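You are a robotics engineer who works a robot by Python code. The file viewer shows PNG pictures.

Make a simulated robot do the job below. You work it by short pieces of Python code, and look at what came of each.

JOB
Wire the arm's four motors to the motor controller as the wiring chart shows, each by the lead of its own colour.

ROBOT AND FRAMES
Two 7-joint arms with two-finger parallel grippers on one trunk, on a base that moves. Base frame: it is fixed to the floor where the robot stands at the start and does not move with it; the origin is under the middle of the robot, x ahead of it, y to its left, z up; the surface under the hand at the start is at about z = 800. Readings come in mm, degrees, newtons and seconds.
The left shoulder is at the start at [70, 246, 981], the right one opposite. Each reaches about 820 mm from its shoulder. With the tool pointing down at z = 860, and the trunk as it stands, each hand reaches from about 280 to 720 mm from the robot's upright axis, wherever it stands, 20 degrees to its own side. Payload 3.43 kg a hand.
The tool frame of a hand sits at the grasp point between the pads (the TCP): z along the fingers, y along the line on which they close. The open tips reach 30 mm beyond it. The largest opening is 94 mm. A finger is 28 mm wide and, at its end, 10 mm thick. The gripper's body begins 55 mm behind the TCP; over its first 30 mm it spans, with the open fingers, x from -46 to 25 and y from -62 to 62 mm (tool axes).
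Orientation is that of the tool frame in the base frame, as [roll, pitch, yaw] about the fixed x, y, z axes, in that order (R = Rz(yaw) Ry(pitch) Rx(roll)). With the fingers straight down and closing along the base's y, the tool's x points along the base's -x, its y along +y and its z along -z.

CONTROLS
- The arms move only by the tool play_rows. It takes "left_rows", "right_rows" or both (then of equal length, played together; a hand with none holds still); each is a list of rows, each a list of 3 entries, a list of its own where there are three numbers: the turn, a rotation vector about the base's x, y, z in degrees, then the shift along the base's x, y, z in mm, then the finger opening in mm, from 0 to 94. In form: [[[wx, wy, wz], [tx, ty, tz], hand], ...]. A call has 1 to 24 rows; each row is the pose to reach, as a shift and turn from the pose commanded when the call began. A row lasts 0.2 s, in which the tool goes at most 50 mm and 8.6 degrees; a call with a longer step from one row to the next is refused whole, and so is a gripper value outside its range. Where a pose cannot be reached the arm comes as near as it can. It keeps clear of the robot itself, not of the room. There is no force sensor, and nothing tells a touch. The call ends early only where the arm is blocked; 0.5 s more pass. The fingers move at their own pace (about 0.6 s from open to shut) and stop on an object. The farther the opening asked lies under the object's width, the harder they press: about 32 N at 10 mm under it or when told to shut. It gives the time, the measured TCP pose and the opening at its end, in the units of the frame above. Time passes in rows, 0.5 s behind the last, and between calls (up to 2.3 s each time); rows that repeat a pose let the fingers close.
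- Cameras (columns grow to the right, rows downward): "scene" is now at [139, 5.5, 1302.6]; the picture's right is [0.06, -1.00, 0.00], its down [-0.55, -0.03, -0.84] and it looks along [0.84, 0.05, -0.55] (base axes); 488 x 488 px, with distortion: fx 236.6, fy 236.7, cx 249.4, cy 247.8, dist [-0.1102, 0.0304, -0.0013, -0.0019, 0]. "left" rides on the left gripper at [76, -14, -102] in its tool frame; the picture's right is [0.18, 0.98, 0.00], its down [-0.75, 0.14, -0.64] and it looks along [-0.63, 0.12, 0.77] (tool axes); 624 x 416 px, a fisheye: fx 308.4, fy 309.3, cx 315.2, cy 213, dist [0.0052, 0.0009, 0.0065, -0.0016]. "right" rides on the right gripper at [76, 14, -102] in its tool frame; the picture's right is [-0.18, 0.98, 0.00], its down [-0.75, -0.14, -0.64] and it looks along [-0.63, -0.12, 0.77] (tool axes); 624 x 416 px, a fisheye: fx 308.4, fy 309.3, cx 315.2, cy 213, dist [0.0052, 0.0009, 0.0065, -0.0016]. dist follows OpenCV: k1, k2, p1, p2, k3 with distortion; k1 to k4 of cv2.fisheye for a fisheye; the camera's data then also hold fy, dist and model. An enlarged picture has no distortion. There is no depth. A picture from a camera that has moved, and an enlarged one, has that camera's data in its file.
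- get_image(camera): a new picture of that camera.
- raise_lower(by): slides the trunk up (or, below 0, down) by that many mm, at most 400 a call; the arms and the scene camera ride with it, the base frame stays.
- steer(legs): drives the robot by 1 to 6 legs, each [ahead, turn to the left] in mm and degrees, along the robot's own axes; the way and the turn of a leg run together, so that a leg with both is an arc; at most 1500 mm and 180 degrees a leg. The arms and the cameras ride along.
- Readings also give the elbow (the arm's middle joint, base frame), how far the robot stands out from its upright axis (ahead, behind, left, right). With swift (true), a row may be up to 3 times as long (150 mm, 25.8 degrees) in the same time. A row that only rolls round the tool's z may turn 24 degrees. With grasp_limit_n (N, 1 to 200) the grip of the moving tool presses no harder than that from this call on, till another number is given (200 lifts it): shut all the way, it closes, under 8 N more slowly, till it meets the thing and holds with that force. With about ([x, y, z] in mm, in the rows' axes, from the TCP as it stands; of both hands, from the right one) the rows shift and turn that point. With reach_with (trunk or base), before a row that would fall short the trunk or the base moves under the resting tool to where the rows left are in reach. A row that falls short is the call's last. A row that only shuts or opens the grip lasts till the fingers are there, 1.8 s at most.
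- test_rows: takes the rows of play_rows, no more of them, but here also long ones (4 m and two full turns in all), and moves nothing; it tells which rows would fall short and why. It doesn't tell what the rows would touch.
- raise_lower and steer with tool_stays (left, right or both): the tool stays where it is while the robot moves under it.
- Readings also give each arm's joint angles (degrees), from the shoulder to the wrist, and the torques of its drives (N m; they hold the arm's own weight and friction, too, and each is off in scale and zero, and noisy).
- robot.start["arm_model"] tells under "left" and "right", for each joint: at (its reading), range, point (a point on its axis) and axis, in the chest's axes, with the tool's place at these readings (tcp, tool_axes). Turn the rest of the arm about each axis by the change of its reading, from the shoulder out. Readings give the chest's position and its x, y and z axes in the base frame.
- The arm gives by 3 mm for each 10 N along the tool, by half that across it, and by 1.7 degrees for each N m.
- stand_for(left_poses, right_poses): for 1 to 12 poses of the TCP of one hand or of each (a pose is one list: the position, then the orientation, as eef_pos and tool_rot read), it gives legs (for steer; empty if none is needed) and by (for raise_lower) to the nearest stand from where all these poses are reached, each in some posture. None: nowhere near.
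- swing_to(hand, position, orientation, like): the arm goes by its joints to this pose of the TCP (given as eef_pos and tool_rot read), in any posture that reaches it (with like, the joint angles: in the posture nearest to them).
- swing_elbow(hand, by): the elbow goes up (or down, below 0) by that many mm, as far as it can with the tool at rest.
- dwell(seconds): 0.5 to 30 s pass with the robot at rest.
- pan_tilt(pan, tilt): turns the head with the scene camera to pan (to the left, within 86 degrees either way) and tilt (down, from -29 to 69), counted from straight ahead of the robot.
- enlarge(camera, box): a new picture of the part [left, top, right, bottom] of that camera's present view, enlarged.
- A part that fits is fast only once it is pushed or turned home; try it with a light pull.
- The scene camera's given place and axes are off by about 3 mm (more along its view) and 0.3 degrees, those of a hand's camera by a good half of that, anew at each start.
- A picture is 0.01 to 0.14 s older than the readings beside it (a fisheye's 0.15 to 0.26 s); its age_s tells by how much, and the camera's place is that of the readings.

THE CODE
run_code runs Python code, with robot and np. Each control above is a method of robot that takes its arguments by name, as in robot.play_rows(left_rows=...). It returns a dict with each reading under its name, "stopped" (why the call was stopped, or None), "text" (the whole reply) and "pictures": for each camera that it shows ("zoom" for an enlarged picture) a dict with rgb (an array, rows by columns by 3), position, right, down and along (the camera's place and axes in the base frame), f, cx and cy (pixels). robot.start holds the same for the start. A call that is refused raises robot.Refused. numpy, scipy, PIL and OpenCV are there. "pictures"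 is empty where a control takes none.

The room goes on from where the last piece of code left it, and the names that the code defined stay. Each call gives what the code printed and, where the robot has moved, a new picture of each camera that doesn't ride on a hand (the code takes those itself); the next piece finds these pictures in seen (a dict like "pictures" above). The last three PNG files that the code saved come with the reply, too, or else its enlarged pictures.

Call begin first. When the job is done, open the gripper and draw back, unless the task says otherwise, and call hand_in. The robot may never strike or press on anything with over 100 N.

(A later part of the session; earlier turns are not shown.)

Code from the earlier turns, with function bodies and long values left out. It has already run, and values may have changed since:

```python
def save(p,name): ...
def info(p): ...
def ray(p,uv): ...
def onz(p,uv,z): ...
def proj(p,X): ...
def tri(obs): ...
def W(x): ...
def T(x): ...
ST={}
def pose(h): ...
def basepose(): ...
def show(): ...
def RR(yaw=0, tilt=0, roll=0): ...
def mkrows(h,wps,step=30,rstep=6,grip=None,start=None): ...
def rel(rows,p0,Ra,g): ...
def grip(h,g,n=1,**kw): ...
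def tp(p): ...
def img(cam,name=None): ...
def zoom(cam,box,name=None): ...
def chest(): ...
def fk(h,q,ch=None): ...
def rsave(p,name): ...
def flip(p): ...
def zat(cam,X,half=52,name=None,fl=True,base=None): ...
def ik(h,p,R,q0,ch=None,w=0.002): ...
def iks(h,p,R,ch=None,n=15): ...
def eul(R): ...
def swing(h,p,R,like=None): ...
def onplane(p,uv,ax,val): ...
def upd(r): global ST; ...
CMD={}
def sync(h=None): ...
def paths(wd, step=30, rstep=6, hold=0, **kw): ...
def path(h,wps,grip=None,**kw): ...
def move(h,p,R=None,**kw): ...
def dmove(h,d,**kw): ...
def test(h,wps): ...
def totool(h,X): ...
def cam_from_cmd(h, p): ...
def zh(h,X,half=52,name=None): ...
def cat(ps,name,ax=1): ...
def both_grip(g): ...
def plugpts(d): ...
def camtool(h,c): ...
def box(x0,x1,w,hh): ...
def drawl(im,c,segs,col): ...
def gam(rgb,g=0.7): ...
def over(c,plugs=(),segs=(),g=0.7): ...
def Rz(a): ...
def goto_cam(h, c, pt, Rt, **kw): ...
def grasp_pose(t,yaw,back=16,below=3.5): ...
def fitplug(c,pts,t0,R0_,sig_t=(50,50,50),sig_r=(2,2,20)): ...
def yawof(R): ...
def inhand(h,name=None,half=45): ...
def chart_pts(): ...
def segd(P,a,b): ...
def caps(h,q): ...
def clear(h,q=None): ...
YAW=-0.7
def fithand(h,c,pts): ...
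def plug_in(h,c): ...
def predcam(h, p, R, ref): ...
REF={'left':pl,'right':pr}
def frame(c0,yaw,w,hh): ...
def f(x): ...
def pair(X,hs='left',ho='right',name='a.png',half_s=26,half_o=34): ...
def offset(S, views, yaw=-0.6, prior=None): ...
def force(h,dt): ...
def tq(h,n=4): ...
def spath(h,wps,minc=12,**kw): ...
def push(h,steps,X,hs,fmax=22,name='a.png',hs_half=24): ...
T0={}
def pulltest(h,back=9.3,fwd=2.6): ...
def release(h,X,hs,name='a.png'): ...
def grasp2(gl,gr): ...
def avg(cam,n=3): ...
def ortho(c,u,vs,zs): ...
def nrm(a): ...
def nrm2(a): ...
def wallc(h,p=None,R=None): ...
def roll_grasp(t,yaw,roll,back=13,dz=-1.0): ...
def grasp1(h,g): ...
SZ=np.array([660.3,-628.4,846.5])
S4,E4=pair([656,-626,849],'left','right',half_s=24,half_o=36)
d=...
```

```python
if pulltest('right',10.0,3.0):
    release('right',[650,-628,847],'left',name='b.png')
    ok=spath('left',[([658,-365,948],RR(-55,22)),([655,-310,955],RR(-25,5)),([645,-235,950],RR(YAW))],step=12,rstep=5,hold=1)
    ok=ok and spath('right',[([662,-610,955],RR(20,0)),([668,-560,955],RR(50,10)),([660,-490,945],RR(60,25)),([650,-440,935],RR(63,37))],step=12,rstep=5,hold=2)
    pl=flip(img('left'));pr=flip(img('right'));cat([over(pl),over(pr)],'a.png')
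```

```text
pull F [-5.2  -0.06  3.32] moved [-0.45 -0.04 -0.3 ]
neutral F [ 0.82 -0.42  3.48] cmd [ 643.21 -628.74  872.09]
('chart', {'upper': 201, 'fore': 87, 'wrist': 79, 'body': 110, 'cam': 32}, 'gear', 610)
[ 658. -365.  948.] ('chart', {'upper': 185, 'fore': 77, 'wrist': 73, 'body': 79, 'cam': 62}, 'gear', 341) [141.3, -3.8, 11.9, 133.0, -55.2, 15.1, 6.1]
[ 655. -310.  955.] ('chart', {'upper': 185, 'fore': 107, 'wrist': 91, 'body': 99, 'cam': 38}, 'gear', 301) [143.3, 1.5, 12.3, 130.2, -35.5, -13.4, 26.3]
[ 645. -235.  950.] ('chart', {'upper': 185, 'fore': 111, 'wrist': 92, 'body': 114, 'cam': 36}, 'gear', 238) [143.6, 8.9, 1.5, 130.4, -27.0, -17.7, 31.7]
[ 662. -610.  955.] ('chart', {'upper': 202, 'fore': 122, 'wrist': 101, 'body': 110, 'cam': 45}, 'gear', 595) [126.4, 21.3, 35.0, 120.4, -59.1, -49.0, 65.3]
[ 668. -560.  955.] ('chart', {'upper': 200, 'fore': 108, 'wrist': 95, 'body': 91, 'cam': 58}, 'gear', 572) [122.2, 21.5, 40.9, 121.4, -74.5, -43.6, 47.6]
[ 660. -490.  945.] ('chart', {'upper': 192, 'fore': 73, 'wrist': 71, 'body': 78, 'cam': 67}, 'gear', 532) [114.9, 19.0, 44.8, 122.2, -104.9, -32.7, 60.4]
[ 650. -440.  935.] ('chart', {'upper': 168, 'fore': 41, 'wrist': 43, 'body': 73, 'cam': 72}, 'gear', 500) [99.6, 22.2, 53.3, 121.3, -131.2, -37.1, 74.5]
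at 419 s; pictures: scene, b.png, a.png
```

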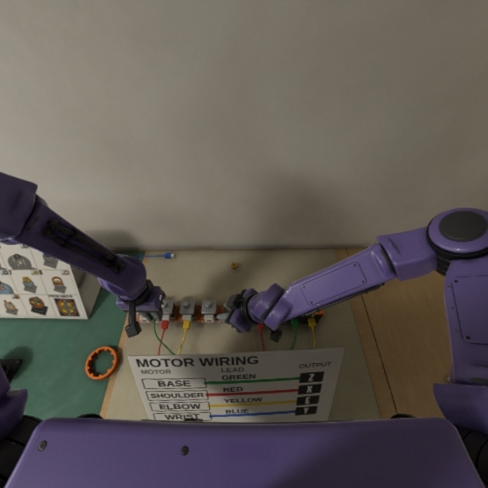

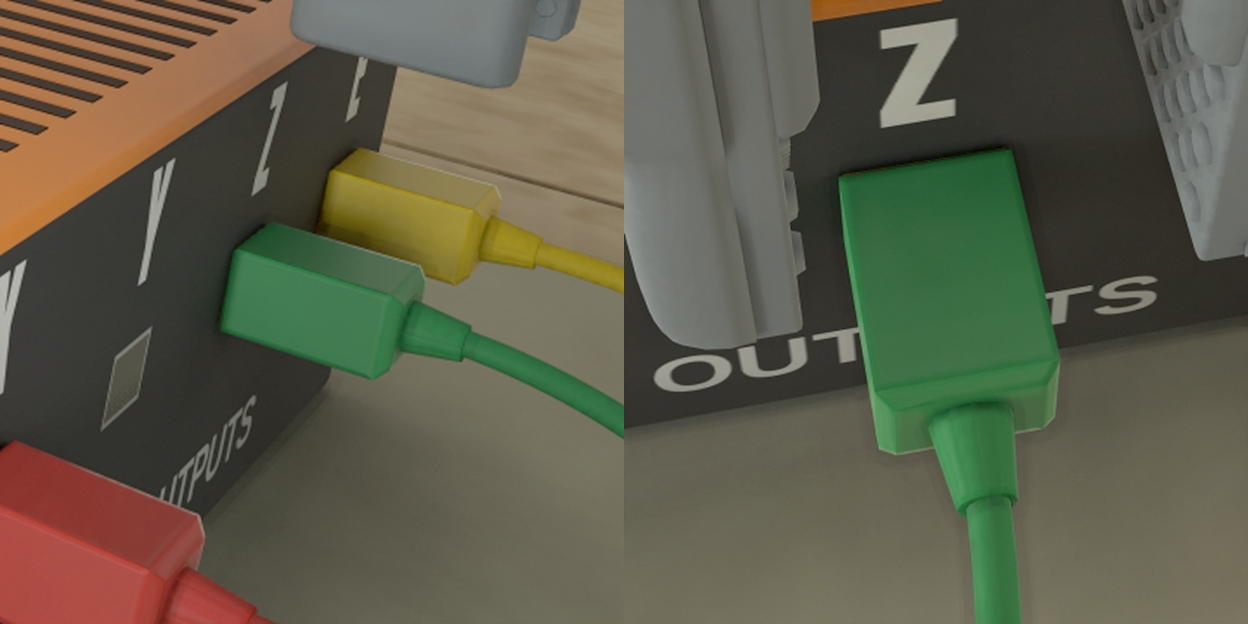

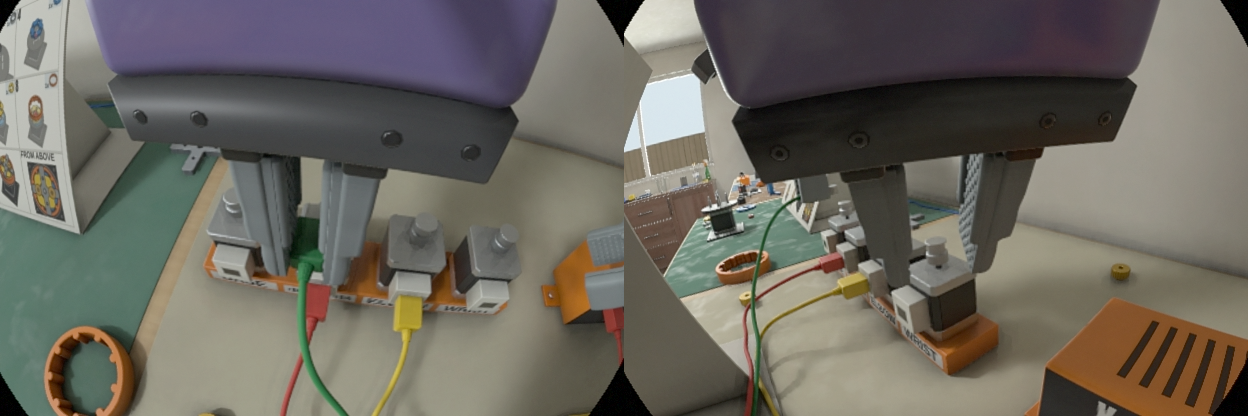

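```python
ok=spath('left',[([632,-195,925],RR(YAW)),([625,-173.6,900],RR(YAW)),([625,-173.6,874.5],RR(YAW))],step=8,hold=3)
S4,E4=pair([652,-175,848],'right','left',half_s=25,half_o=45)
pl=flip(img('left'));pr=flip(img('right'));cat([over(pl),over(pr)],'b.png')
```

```text
[ 632. -195.  925.] ('chart', {'upper': 187, 'fore': 98, 'wrist': 89, 'body': 110, 'cam': 43}, 'gear', 206) [139.5, 11.9, -5.1, 130.5, -32.1, -11.3, 26.3]
[ 625. -174.  900.] ('chart', {'upper': 187, 'fore': 95, 'wrist': 94, 'body': 120, 'cam': 63}, 'gear', 186) [134.7, 13.6, -8.3, 128.7, -34.9, -6.8, 23.3]
[ 625. -174.  874.] ('chart', {'upper': 185, 'fore': 91, 'wrist': 93, 'body': 132, 'cam': 72}, 'gear', 179) [128.7, 12.2, -7.9, 126.0, -35.3, -2.5, 22.8]
at 425 s; pictures: scene, a.png, b.png
```

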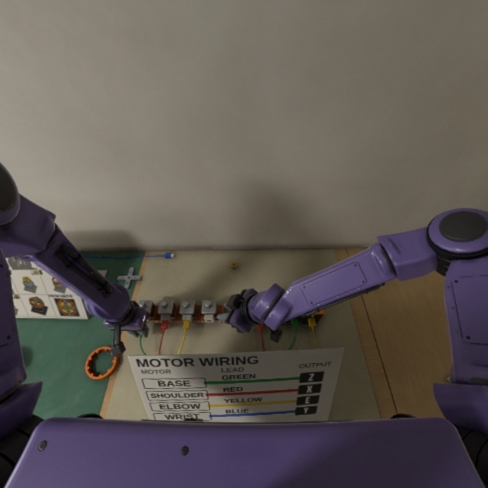

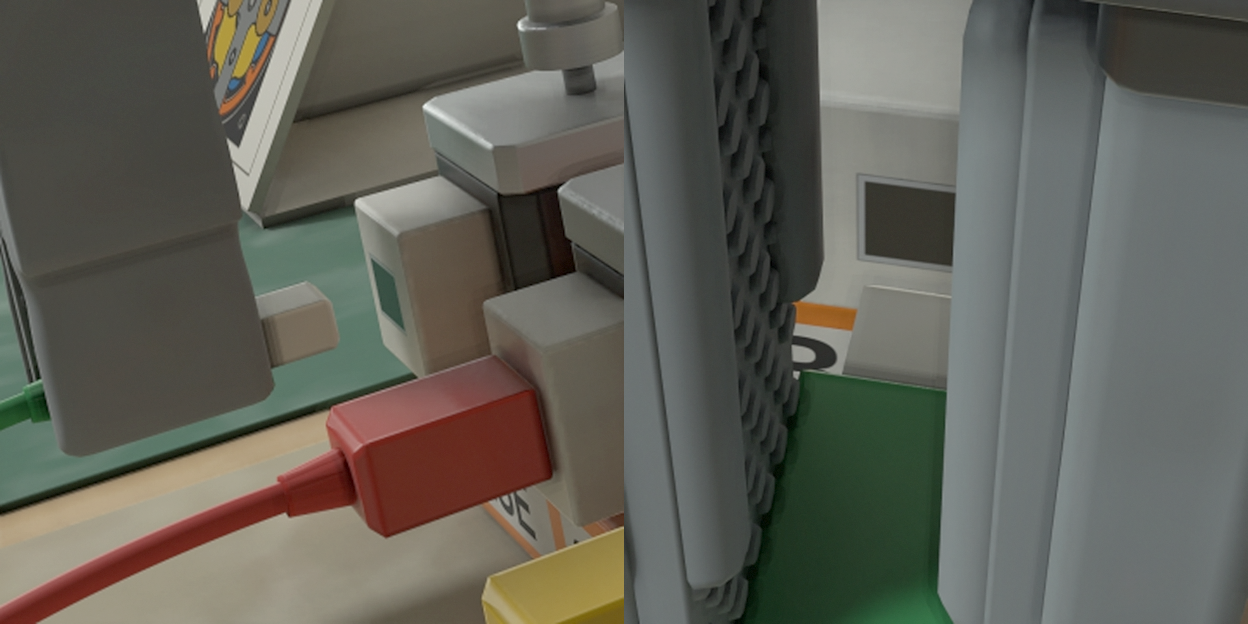

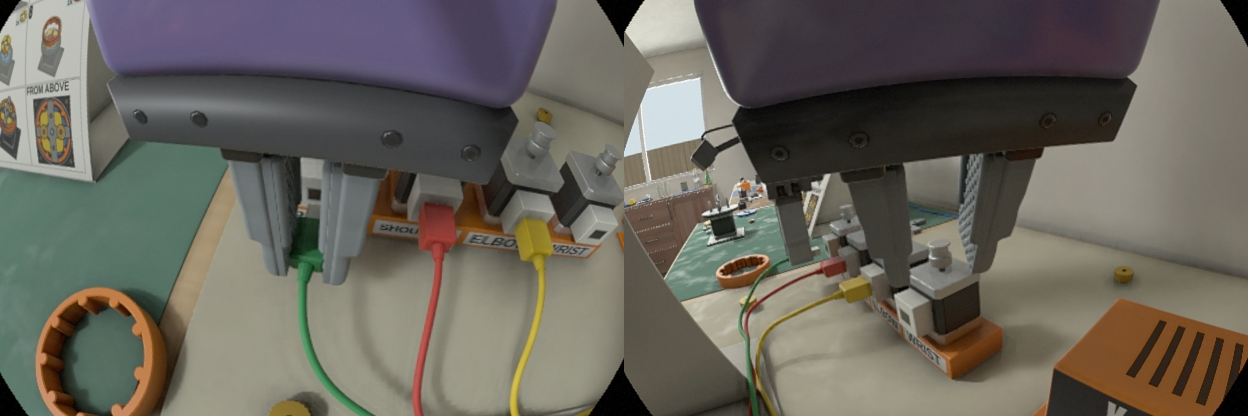

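```python
SB=np.array([662,-173.5,847])
d=offset(SB,[(S4,{'TL':(370,254),'TR':(395,279),'BR':(406,333),'BL':(381,307)},{'TL':(307,280),'TR':(332,301),'BR':(341,347)}),(E4,{'TL':(233,173),'BL':(233,259)},{'TL':(243,285)})])
r=upd(robot.swing_elbow(hand='left',by=-25));show();print(clear('left'))
if abs(d[1])<4 and abs(d[2])<5:
    dmove('left',np.array([-3.5,0,0])-d,step=3,hold=3)
S4,E4=pair([655,-175,848],'right','left',half_s=22,half_o=36)
```

```text
offset [-10.54  -1.46   0.11] dp [ 3.36 15.01 -6.31  1.24  0.6   0.76] rms 2.17
left [ 626.71 -174.22  874.7 ] x [-1.    0.02  0.  ] z [-0. -0. -1.] grip 15.9 q [130.8, 35.8, 0.1, 126.2, -85.9, -26.1, 71.5] elbow [ 546.67  -66.71 1371.  ]
right [ 650.58 -438.44  934.6 ] x [-0.36 -0.71 -0.6 ] z [ 0.28  0.54 -0.8 ] grip 27.5 q [99.8, 22.4, 53.3, 121.5, -131.2, -37.1, 74.5] elbow [ 607.68 -820.05 1270.9 ]
base [ 270.1 -474.5   -1.6] chest z 1241.6 t 426.5
('chart', {'upper': 185, 'fore': 91, 'wrist': 92, 'body': 132, 'cam': 72}, 'gear', 180)
at 428 s; pictures: scene, a.png
```

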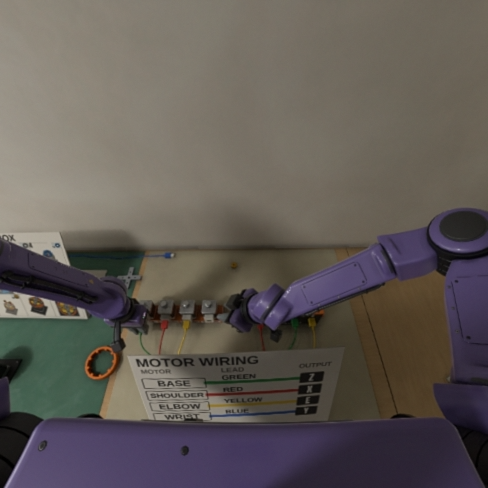

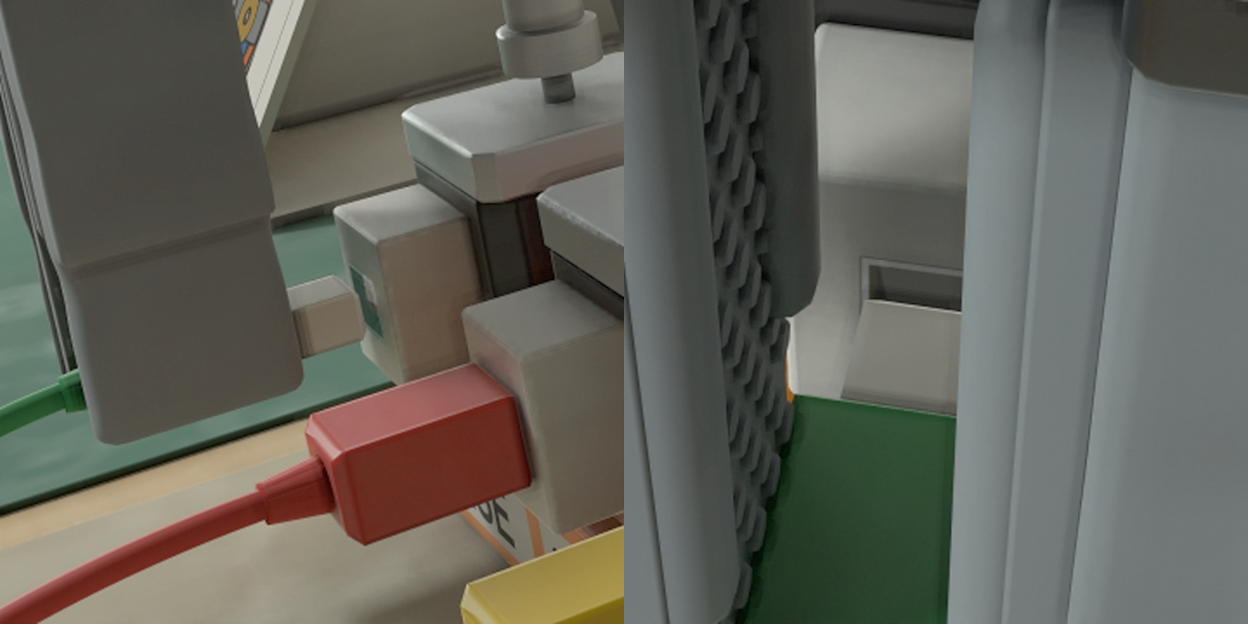

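```python
d=offset(SB,[(S4,{'TL':(348,262),'TR':(373,286),'BR':(384,341)},{'TL':(331,274),'TR':(355,295),'BR':(365,340)}),(E4,{'TL':(238,257)},{'TL':(241,298)})])
dmove('left',np.array([-2.1,0,0.0])-d,step=2,hold=2);T0['left']=tq('left')
push('left',[3,3],[655,-175,848],'right',fmax=12,hs_half=22)
```

```text
offset [-2.68  0.53 -0.1 ] dp [ 2.38 10.78 -5.12  0.74 -0.52 -0.99] rms 1.7
step 3 F [ 1.63 -0.32  0.78] read [ 637.6  -171.58  873.9 ] cmd [ 635.62 -172.7   874.49] grip 15.9
step 3 F [ 3.72  0.08 -0.47] read [ 637.58 -172.75  873.5 ] cmd [ 638.62 -172.73  874.49] grip 15.9
at 433 s; pictures: scene, a.png
```

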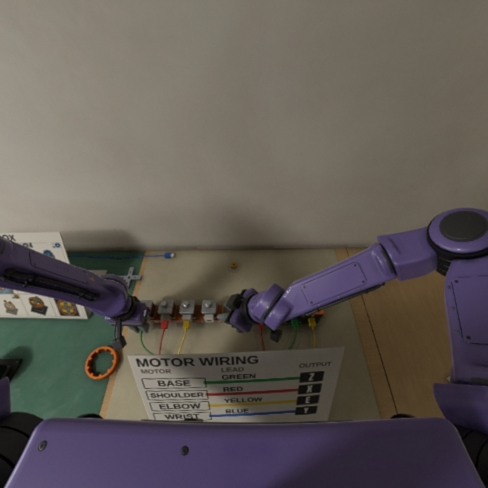

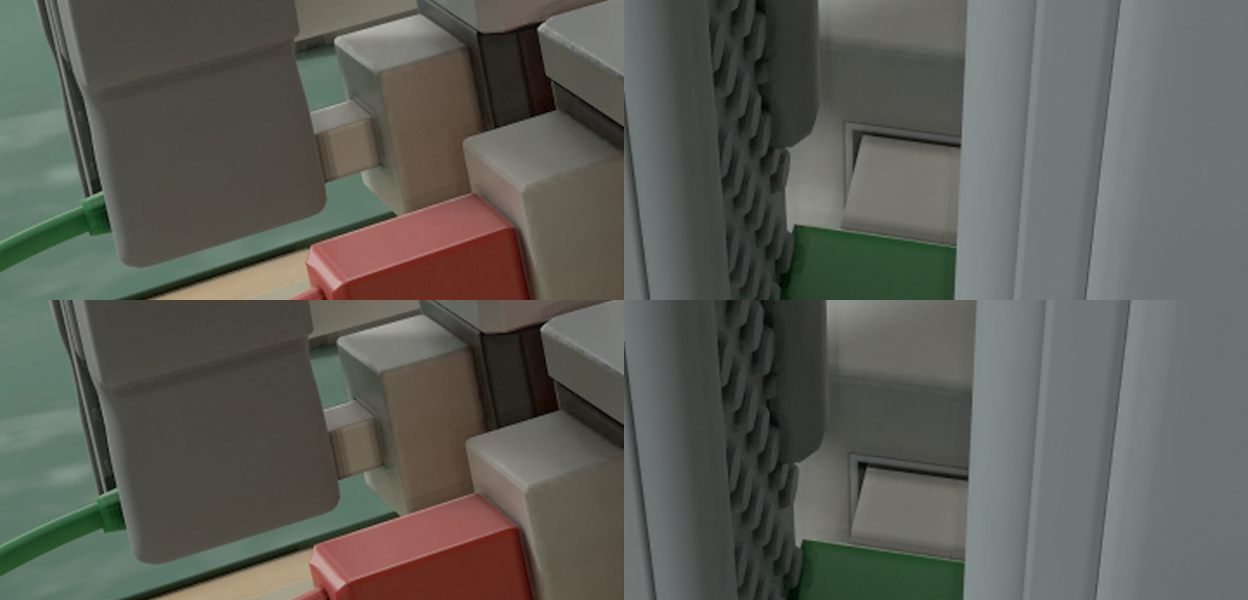

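```python
push('left',[4,3.5,3.3,2.7],[655,-175,848],'right',hs_half=22)
```

```text
step 4 F [ 7.2   0.81 -0.65] read [ 643.29 -171.86  873.9 ] cmd [ 642.61 -172.77  874.49] grip 15.9
step 3.5 F [10.87  0.21  2.18] read [ 643.39 -172.97  872.9 ] cmd [ 646.11 -172.81  874.49] grip 15.9
step 3.3 F [9.66 0.2  2.05] read [ 648.37 -171.47  873.1 ] cmd [ 649.41 -172.84  874.49] grip 15.9
step 2.7 F [14.32 -0.1   0.39] read [ 648.46 -171.51  873.  ] cmd [ 652.11 -172.87  874.49] grip 15.9
at 441 s; pictures: scene, a.png
```

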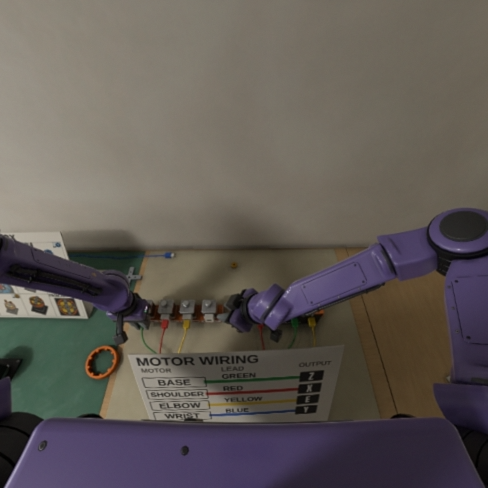

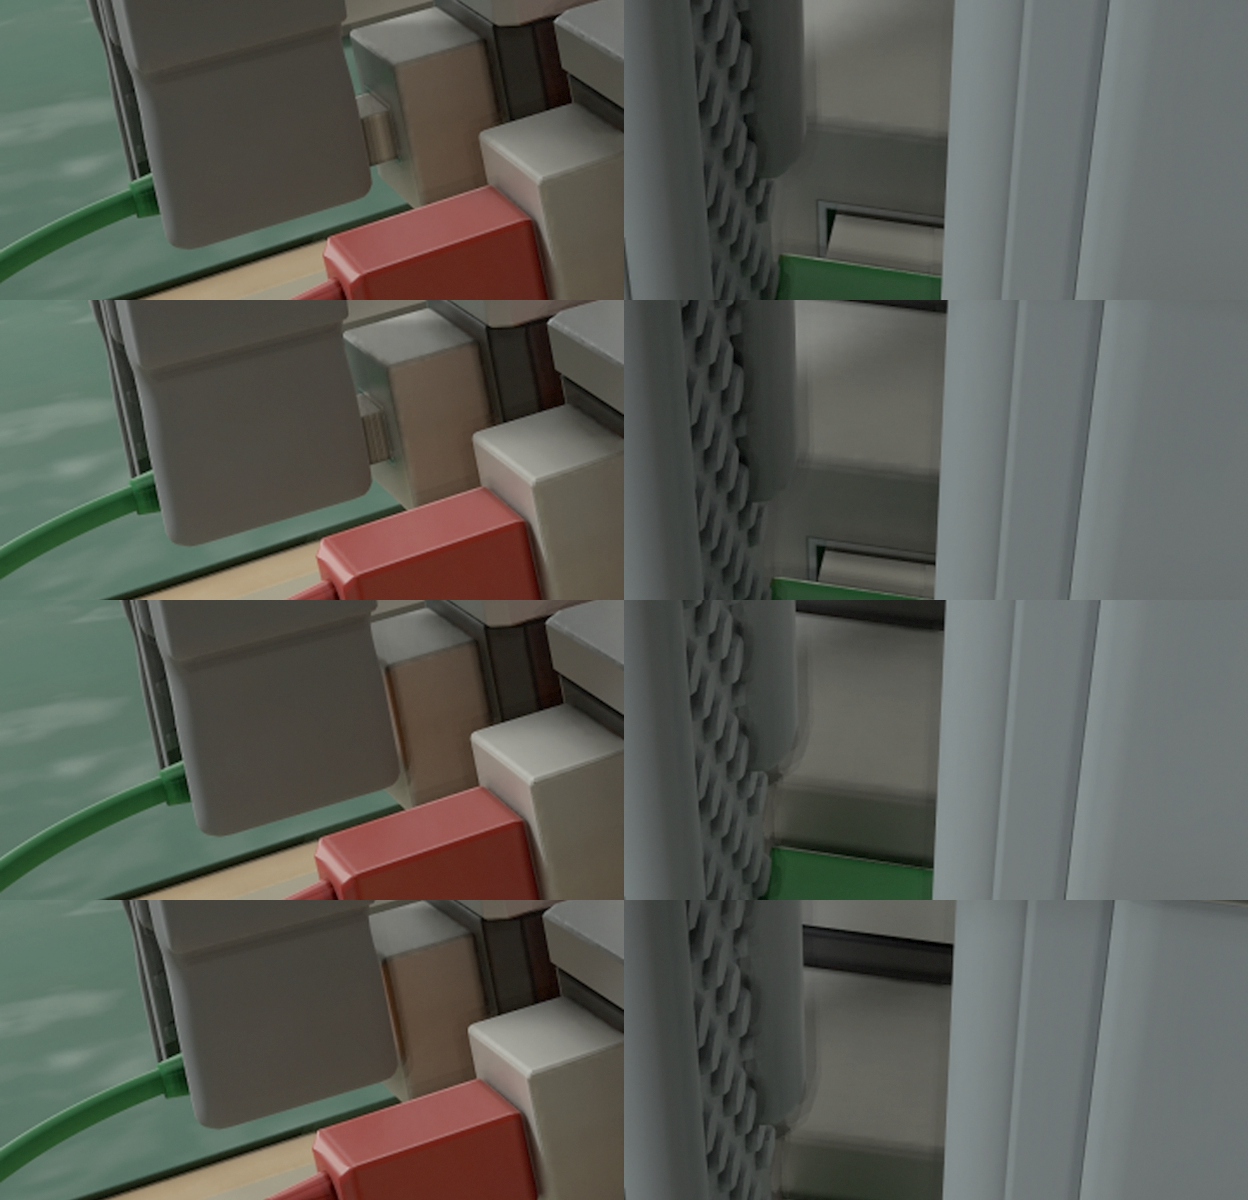

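```python
c=REF['left'];p,R=camtool('left',c)
for uv in[(135,140),(489,183),(108,80),(518,110)]:
    d_=ray(c,uv)@R;o=(c['position']-p)@R;print(o+d_*(-55-o[2])/d_[2],o+d_*(15-o[0])/d_[0])
if pulltest('left',10.0,3.0):
    release('left',[650,-173,847],'right',name='b.png')
    ok=spath('right',[([668,-490,965],RR(55,20)),([700,-600,1020],RR(20,0)),([720,-790,1060],RR(-45,0))],step=20,rstep=6)
    Rg=RR(-90,0,18)
    ok=ok and spath('left',[([700,-180,1000],RR(-10,0)),([830,-180,980],RR(-65,0,10)),([900,-176,920],Rg),([912,-176,880],Rg)],step=20,rstep=6,hold=3);print(wallc('left'))
    cl=zh('left',[936,-190,810],55);pl=flip(img('left'));cat([over(cl)],'a.png');save(over(pl),'c.png')
```

```text
[ 22.92  46.71 -55.  ] [ 15.    55.66 -47.85]
[ 22.26 -48.59 -55.  ] [ 15.   -53.31 -48.53]
[-14.73  90.86 -55.  ] [ 15.    56.74 -70.73]
[-20.3  -72.83 -55.  ] [ 15.   -51.13 -72.59]
pull F [-4.42  0.7   0.24] moved [-0.63  0.03 -0.4 ]
neutral F [1.09 0.73 2.36] cmd [ 645.11 -172.8   874.49]
('chart', {'upper': 187, 'fore': 114, 'wrist': 107, 'body': 122, 'cam': 64}, 'gear', 183)
[ 668. -490.  965.] ('chart', {'upper': 196, 'fore': 96, 'wrist': 86, 'body': 82, 'cam': 57}, 'gear', 522) [119.6, 15.9, 46.3, 120.2, -87.6, -37.0, 56.5]
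[ 700. -600. 1020.] ('chart', {'upper': 204, 'fore': 190, 'wrist': 152, 'body': 151, 'cam': 102}, 'gear', 585) [130.3, 24.0, 41.1, 114.2, -45.1, -61.4, 59.1]
[ 720. -790. 1060.] ('chart', {'upper': 204, 'fore': 252, 'wrist': 212, 'body': 213, 'cam': 174}, 'gear', 756) [151.8, 38.7, 12.8, 113.7, -35.2, -62.9, 90.6]
[ 700. -180. 1000.] ('chart', {'upper': 186, 'fore': 193, 'wrist': 164, 'body': 163, 'cam': 117}, 'gear', 175) [148.4, 42.7, 8.2, 120.4, -49.3, -53.6, 42.8]
[ 830. -180.  980.] ('chart', {'upper': 183, 'fore': 236, 'wrist': 265, 'body': 252, 'cam': 267}, 'gear', 142) [124.5, 40.5, 28.5, 95.9, -58.4, -57.2, -9.3]
[ 900. -176.  920.] ('chart', {'upper': 169, 'fore': 222, 'wrist': 294, 'body': 317, 'cam': 343}, 'gear', 122) [106.6, 39.0, 37.9, 79.7, -67.8, -44.1, -40.9]
[ 912. -176.  880.] ('chart', {'upper': 155, 'fore': 205, 'wrist': 305, 'body': 340, 'cam': 359}, 'gear', 136) [98.8, 34.9, 39.4, 71.0, -65.8, -40.9, -45.1]
21.030430680322524
at 462 s; pictures: scene, b.png, a.png, c.png
```

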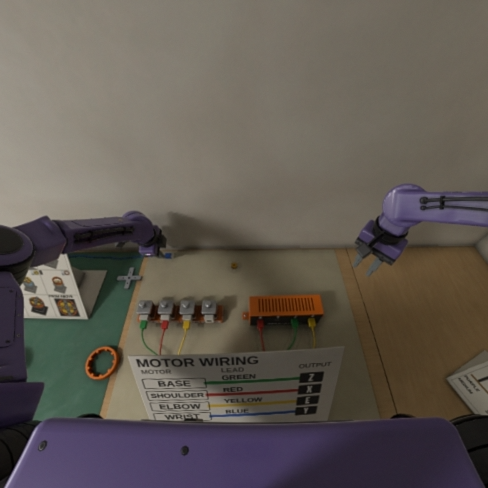

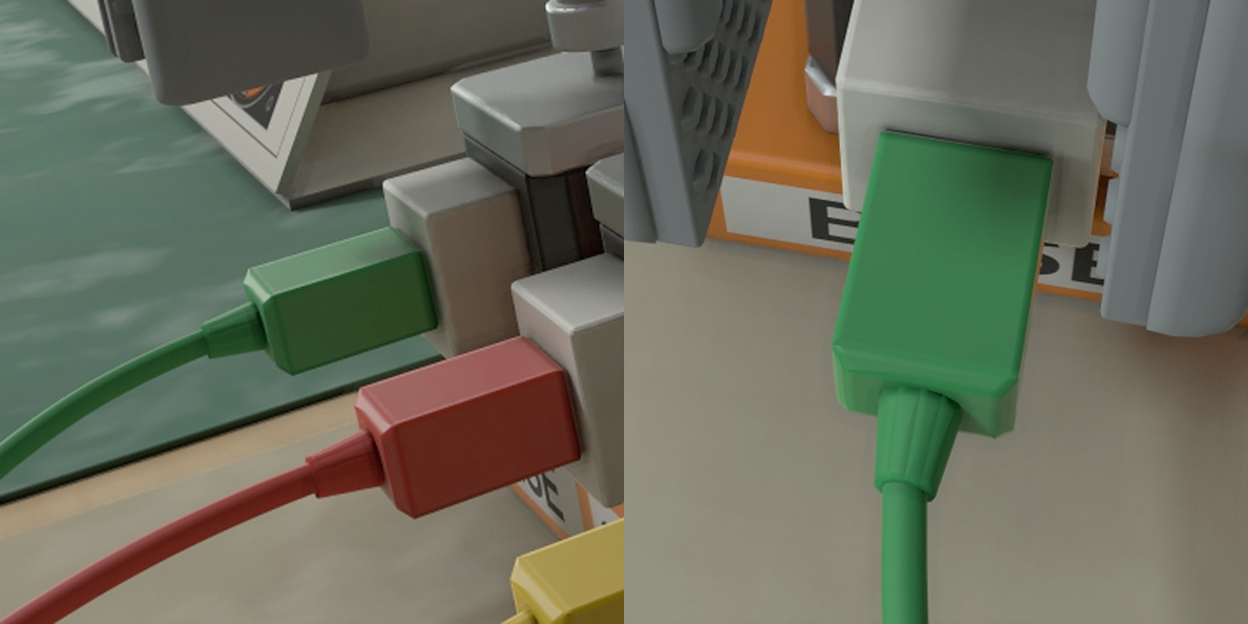

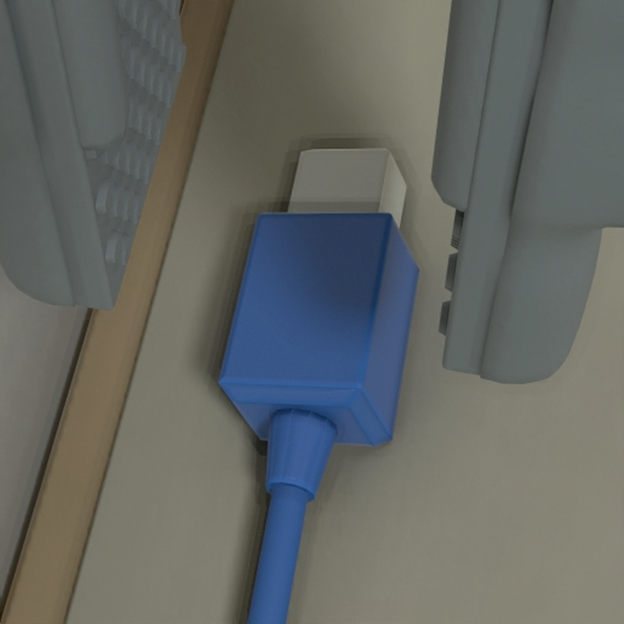

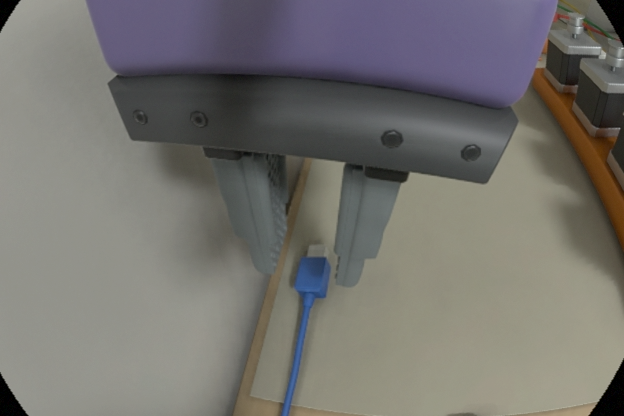

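```python
tl,Rl=fitplug(cl,{'FL':(260,213),'FR':(391,213),'RL':(219,381),'RR':(362,385),'tL':(301,150),'tR':(388,148),'bRL':(255,432),'bRR':(392,443)},np.array([936,-199,808.]),Rz(-90),sig_t=(30,30,2))
g=goto_cam('left',cl,*roll_grasp(tl,yawof(Rl),17));print(g[0],wallc('left',*g))
grip('left',23,n=2)
move('left',g[0]-g[1][:,2]*14,g[1],step=6,hold=3)
cl=zh('left',tl+[0,10,0],55);save(over(cl,[(tl,Rl)]),'a.png');print(camtool('left',cl)[0]-roll_grasp(tl,yawof(Rl),17)[0],-g[1][:,2]*14)
```

```text
fit [ 935.57 -199.75  805.81] [  0.42   1.81 -89.53] rms 0.43
[ 926.8  -185.7   834.48] 4.608293392995051
[-2.85 -0.45 13.26] [-4.09 -0.03 13.39]
at 465 s; pictures: scene, a.png
```

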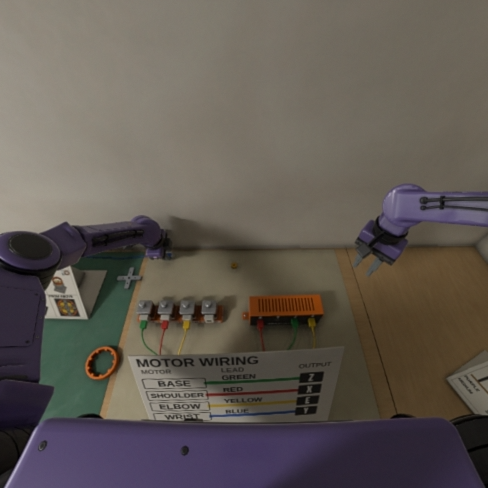

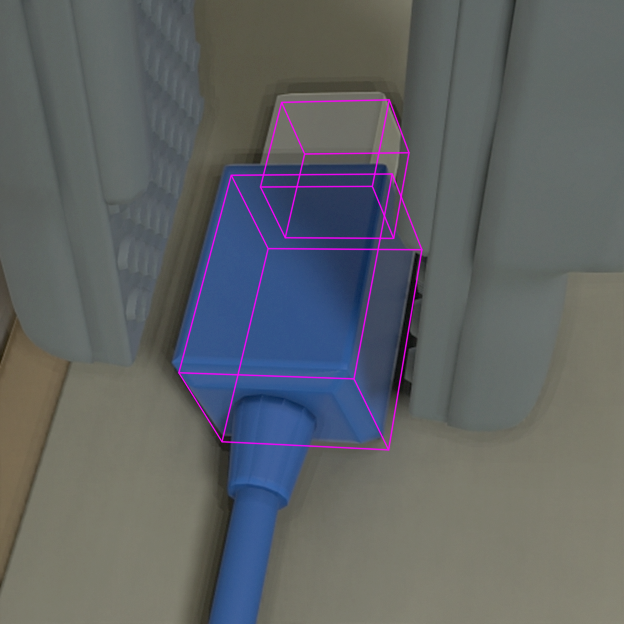

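```python
g=goto_cam('left',cl,*roll_grasp(tl+[0.5,-0.5,0],yawof(Rl),17));g[0][2]=835.8;print(g[0])
t0=tq('left',3)
move('left',*g,step=3,hold=2);print('F',force('left',tq('left',3)-t0))
a=inhand('left',half=60)
print(grip('left',0,n=6,grasp_limit_n=25))
move('left',CMD['left'][0]+[-10,-3,20],step=5,hold=2)
cl=inhand('left',half=55);cat([over(a),over(cl)],'a.png');print(ST['left_grip_width'])
```

```text
[ 926.06 -185.78  835.8 ]
F [ 4.51 -0.58 -6.32]
17.3
17.1
at 471 s; pictures: scene, a.png
```

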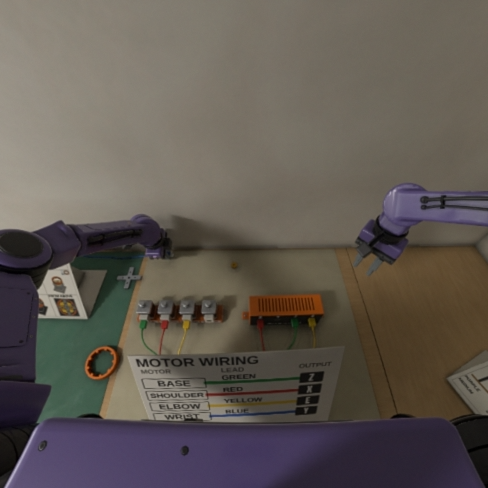

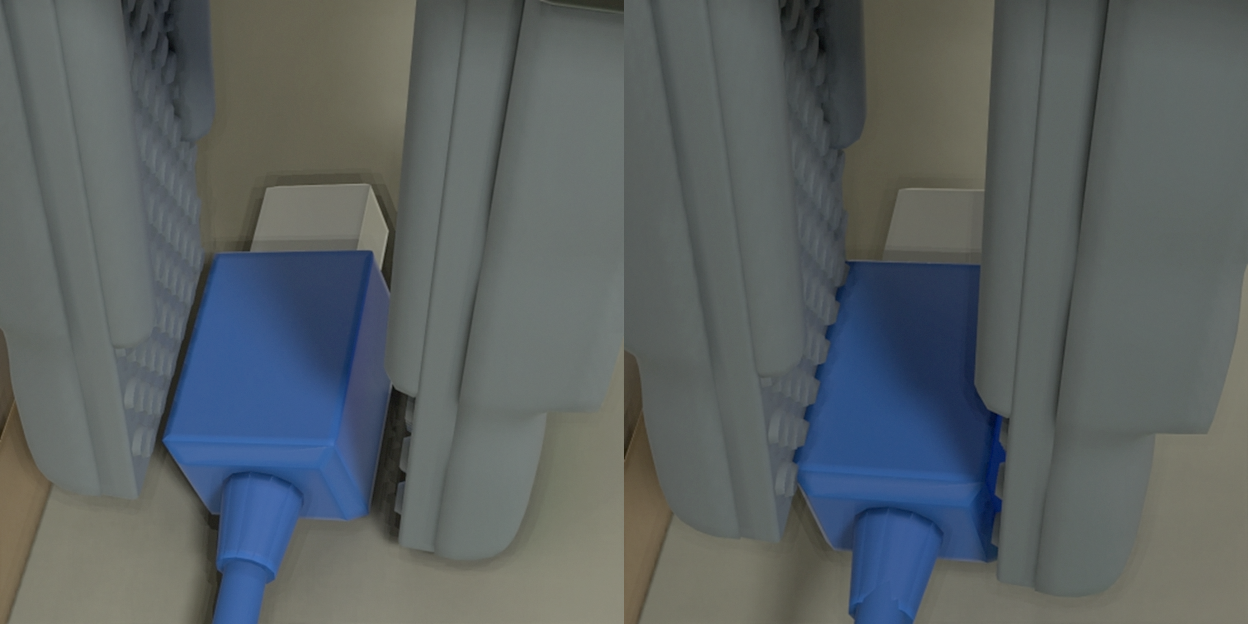

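```python
ok=spath('left',[([912,-200,900],RR(-90,0,17)),([910,-385,940],RR(-90,0,15)),([890,-480,950],RR(-90,0,13)),([805,-555,940],RR(-92,0,11))],step=12,hold=1)
z3=zoom('scene',[60,215,300,335],'c.png')
cl=inhand('left',half=55);save(over(cl),'a.png');print(ST['left_grip_width'])
```

```text
[ 912. -200.  900.] ('chart', {'upper': 156, 'fore': 210, 'wrist': 306, 'body': 332, 'cam': 354}, 'gear', 153) [101.7, 33.6, 40.2, 73.3, -64.3, -45.2, -41.7]
[ 910. -385.  940.] ('chart', {'upper': 151, 'fore': 209, 'wrist': 309, 'body': 317, 'cam': 337}, 'gear', 306) [102.9, 11.8, 44.6, 68.3, -56.9, -55.2, -23.7]
[ 890. -480.  950.] ('chart', {'upper': 143, 'fore': 201, 'wrist': 296, 'body': 297, 'cam': 318}, 'gear', 355) [101.8, -1.2, 47.1, 60.3, -50.1, -62.2, -17.3]
[ 805. -555.  940.] ('chart', {'upper': 155, 'fore': 190, 'wrist': 217, 'body': 215, 'cam': 240}, 'gear', 396) [105.2, -8.7, 47.3, 70.6, -51.5, -60.1, -4.7]
17.1
at 482 s; pictures: scene, c.png, a.png
```

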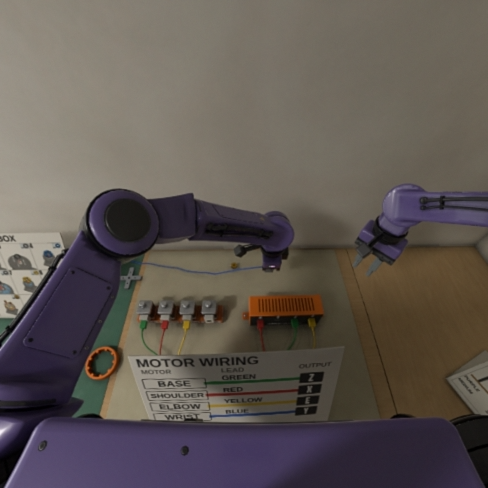

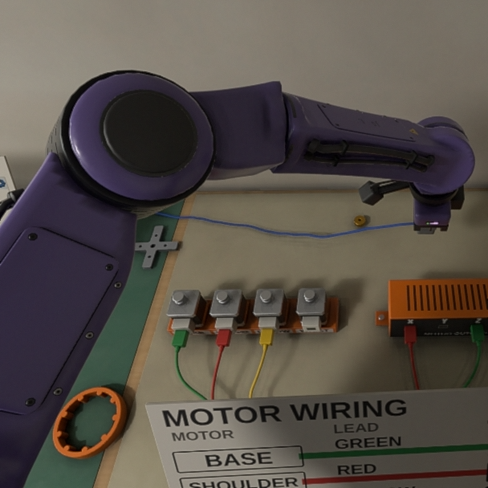

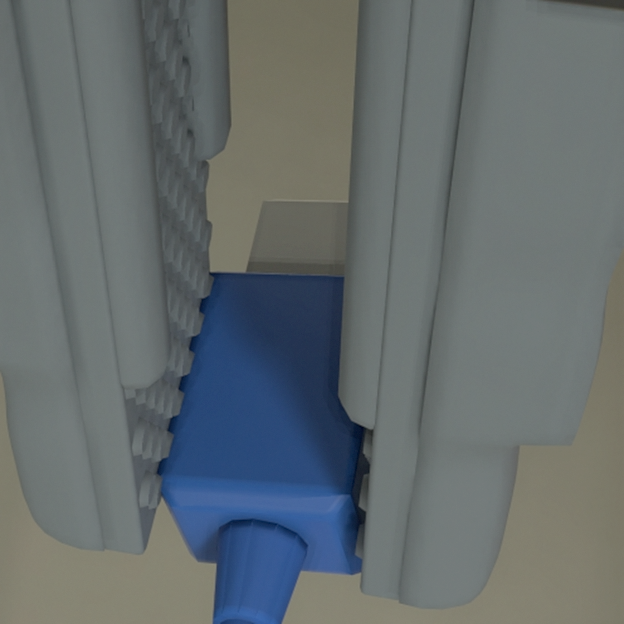

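```python
ok=spath('left',[([804,-562,862],RR(-92,0,11)),([804,-563,838.3],RR(-92,0,11))],step=8,hold=2)
if ok:
    grip('left',28,n=2);dmove('left',[-6,0,45],step=12,hold=1)
    ok=spath('left',[([800,-480,980],RR(-70,0,0)),([790,-280,1020],RR(10,0,0)),([800,-200,1020],RR(75,0,0))],step=25,hold=1)
    z3=zoom('scene',[60,215,300,335],'c.png')
    ok=ok and spath('right',[([790,-640,1000],RR(-80,0)),([809,-561,880],RR(-92,0))],step=25,hold=3)
    cr=zh('right',[809,-568,808],52);save(over(cr),'a.png')
```

```text
[ 804. -562.  862.] ('chart', {'upper': 121, 'fore': 147, 'wrist': 210, 'body': 244, 'cam': 254}, 'gear', 386) [93.1, -13.3, 43.8, 60.1, -57.0, -56.1, -6.0]
[ 804. -563.  838.] ('chart', {'upper': 109, 'fore': 133, 'wrist': 212, 'body': 255, 'cam': 261}, 'gear', 387) [89.4, -14.9, 42.4, 55.9, -57.5, -54.9, -7.4]
[ 800. -480.  980.] ('chart', {'upper': 165, 'fore': 225, 'wrist': 240, 'body': 221, 'cam': 225}, 'gear', 372) [112.1, 3.2, 46.8, 78.5, -36.2, -68.1, 6.5]
[ 790. -280. 1020.] ('chart', {'upper': 187, 'fore': 253, 'wrist': 244, 'body': 252, 'cam': 193}, 'gear', 253) [135.2, 19.8, 21.2, 99.7, -25.8, -55.2, 58.3]
[ 800. -200. 1020.] ('chart', {'upper': 186, 'fore': 264, 'wrist': 257, 'body': 236, 'cam': 269}, 'gear', 196) [139.1, 14.9, 4.1, 97.7, -7.3, -49.9, 98.1]
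[ 790. -640. 1000.] ('chart', {'upper': 203, 'fore': 235, 'wrist': 231, 'body': 208, 'cam': 254}, 'gear', 572) [130.6, 8.5, 23.2, 94.6, -19.7, -52.0, 126.6]
[ 809. -561.  880.] ('chart', {'upper': 166, 'fore': 184, 'wrist': 247, 'body': 246, 'cam': 277}, 'gear', 496) [109.7, -7.9, 20.9, 74.7, -15.9, -45.3, 139.0]
at 500 s; pictures: scene, c.png, a.png
```

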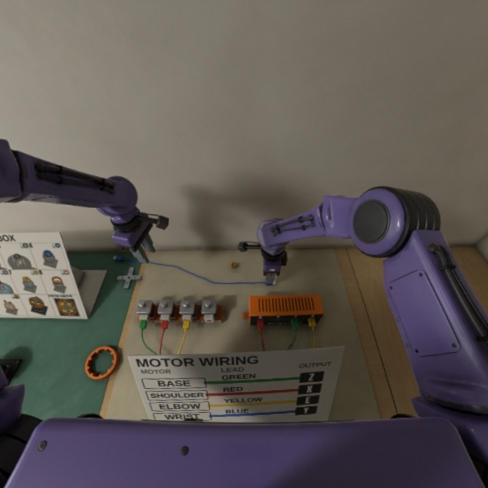

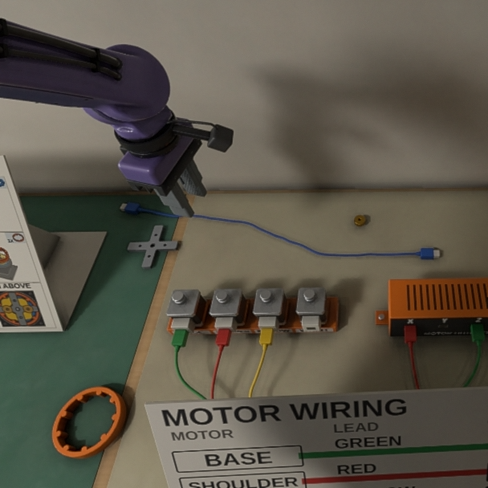

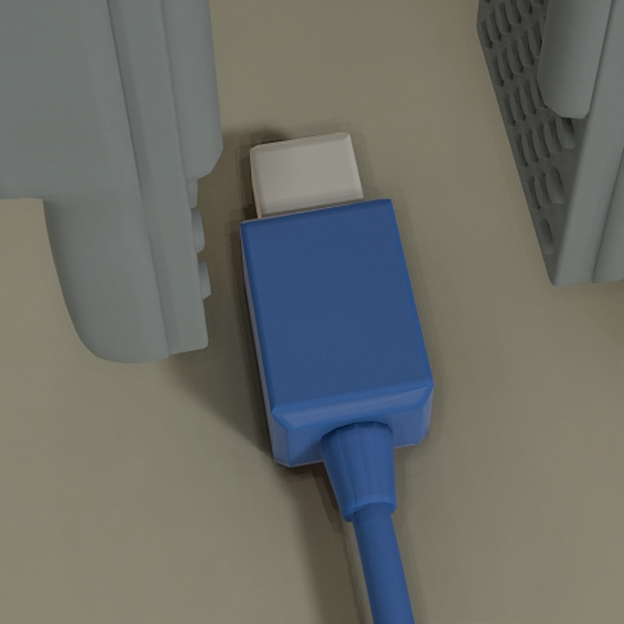

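```python
tr,Rr=fitplug(cr,{'FL':(241,222),'FR':(390,198),'RL':(272,409),'RR':(434,380),'tL':(250,147),'tR':(350,132),'bRL':(277,467),'bRR':(427,440)},np.array([809,-577,805.]),Rz(-92),sig_t=(30,30,2))
g=goto_cam('right',cr,*grasp_pose(tr,yawof(Rr),back=16.5));print(g[0])
grip('right',25,n=2)
move('right',np.r_[g[0][0]-1,g[0][1],847],g[1],step=8,hold=3)
cr=zh('right',tr+[0,10,0],55);save(over(cr,[(tr,Rr)]),'a.png');print(camtool('right',cr)[0]-grasp_pose(tr,yawof(Rr),back=16.5)[0])
```

```text
fit [ 806.56 -576.37  804.44] [  0.26   2.88 -92.38] rms 0.35
[ 808.79 -561.49  833.44]
[ 0.6   0.16 13.96]
at 502 s; pictures: scene, a.png
```

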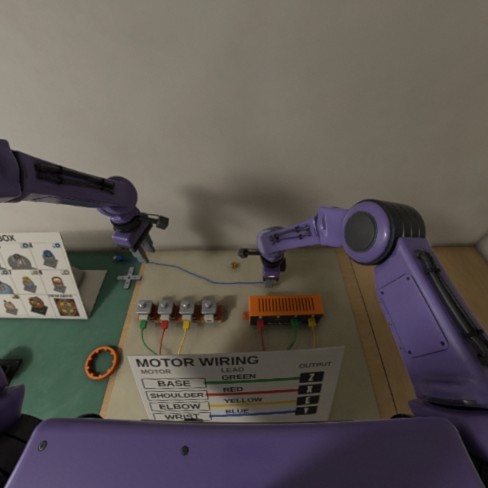

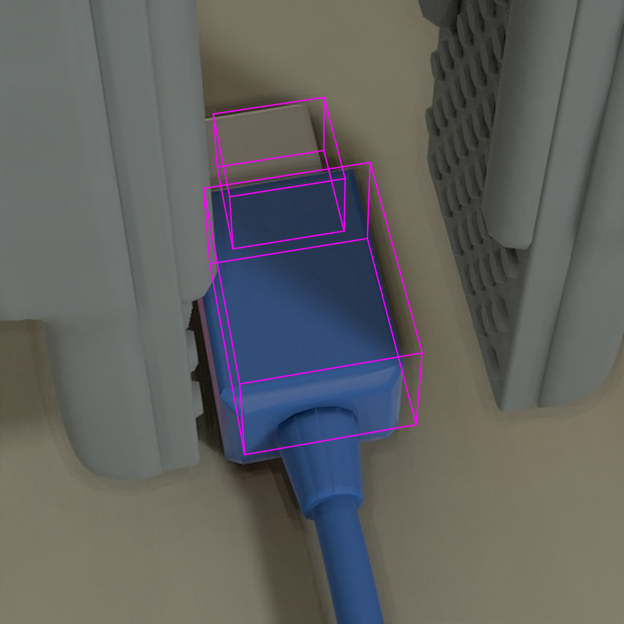

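```python
tr,Rr=fitplug(cr,{'FR':(353,168),'RL':(222,391),'RR':(401,362),'tR':(307,103),'bRL':(226,464),'bRR':(395,436)},tr,Rz(-92),sig_t=(30,30,1.5))
g=goto_cam('right',cr,*grasp_pose(tr,yawof(Rr),back=17.3));print(g[0]);g[0][2]=832.4
cr=grasp1('right',g)
```

```text
fit [ 808.37 -576.55  803.73] [  0.93   2.05 -92.41] rms 0.68
[ 809.04 -561.02  832.33]
15.8
at 506 s; pictures: scene, a.png
```

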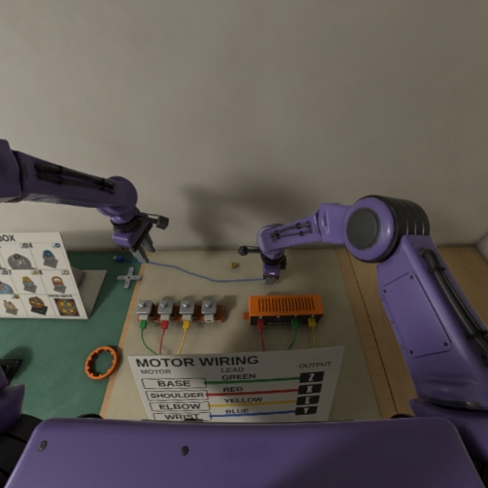

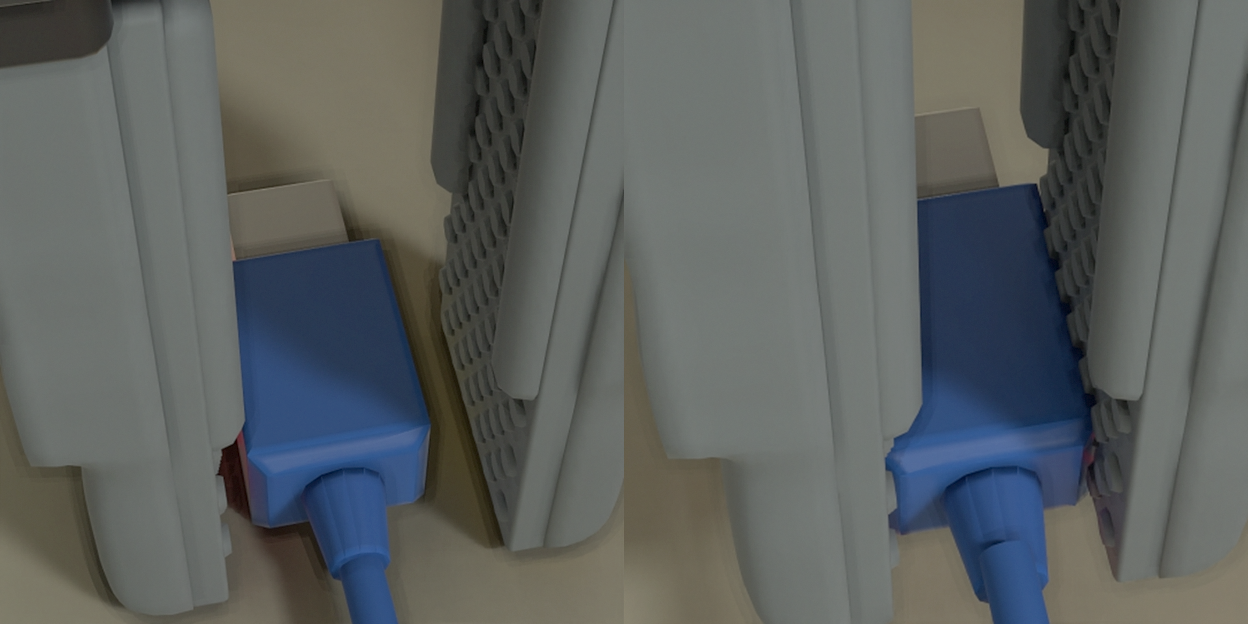

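```python
ok=spath('right',[([815,-553,925],RR(-90,0)),([885,-545,1010],RR(-90,0,3)),([897,-560,1040],RR(-90,0,5)),([897,-615,1040],RR(-90,0,5))],step=10,hold=1)
za_=zoom('scene',[90,225,280,320])
ok=ok and spath('right',[([880,-635,1060],RR(-90,0,2)),([740,-640,1060],RR(-100,0)),([735,-740,1050],RR(-98,0)),([740,-725,1040],RR(-98,0))],step=10,hold=1)
z3=zoom('scene',[110,215,330,345]);cat([za_,z3],'c.png')
pl=cam_from_cmd('left',flip(img('left')));save(over(pl),'b.png')
```

```text
[ 815. -553.  925.] ('chart', {'upper': 178, 'fore': 206, 'wrist': 254, 'body': 240, 'cam': 279}, 'gear', 487) [114.6, -6.4, 24.2, 75.9, -15.0, -51.1, 139.3]
[ 885. -545. 1010.] ('chart', {'upper': 178, 'fore': 239, 'wrist': 323, 'body': 301, 'cam': 351}, 'gear', 486) [114.8, -6.5, 27.9, 58.6, -9.0, -68.5, 139.5]
[ 897. -560. 1040.] ('chart', {'upper': 184, 'fore': 253, 'wrist': 336, 'body': 313, 'cam': 365}, 'gear', 504) [118.0, -4.9, 27.6, 59.2, -8.6, -69.2, 138.3]
[ 897. -615. 1040.] ('chart', {'upper': 190, 'fore': 262, 'wrist': 336, 'body': 313, 'cam': 365}, 'gear', 557) [120.5, 1.0, 25.2, 64.5, -9.8, -66.3, 133.1]
[ 880. -635. 1060.] ('chart', {'upper': 195, 'fore': 277, 'wrist': 331, 'body': 305, 'cam': 363}, 'gear', 582) [124.5, 5.4, 26.3, 69.0, -9.1, -71.1, 133.8]
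[ 740. -640. 1060.] ('chart', {'upper': 206, 'fore': 245, 'wrist': 205, 'body': 176, 'cam': 247}, 'gear', 585) [145.9, 9.0, 21.8, 107.8, -13.3, -53.4, 146.3]
[ 735. -740. 1050.] ('chart', {'upper': 205, 'fore': 244, 'wrist': 205, 'body': 177, 'cam': 238}, 'gear', 683) [148.5, 20.1, 11.2, 110.9, -19.6, -52.2, 134.6]
[ 740. -725. 1040.] ('chart', {'upper': 207, 'fore': 235, 'wrist': 200, 'body': 172, 'cam': 234}, 'gear', 667) [145.9, 18.5, 13.2, 110.1, -21.0, -50.3, 136.8]
at 523 s; pictures: scene, c.png, b.png
```

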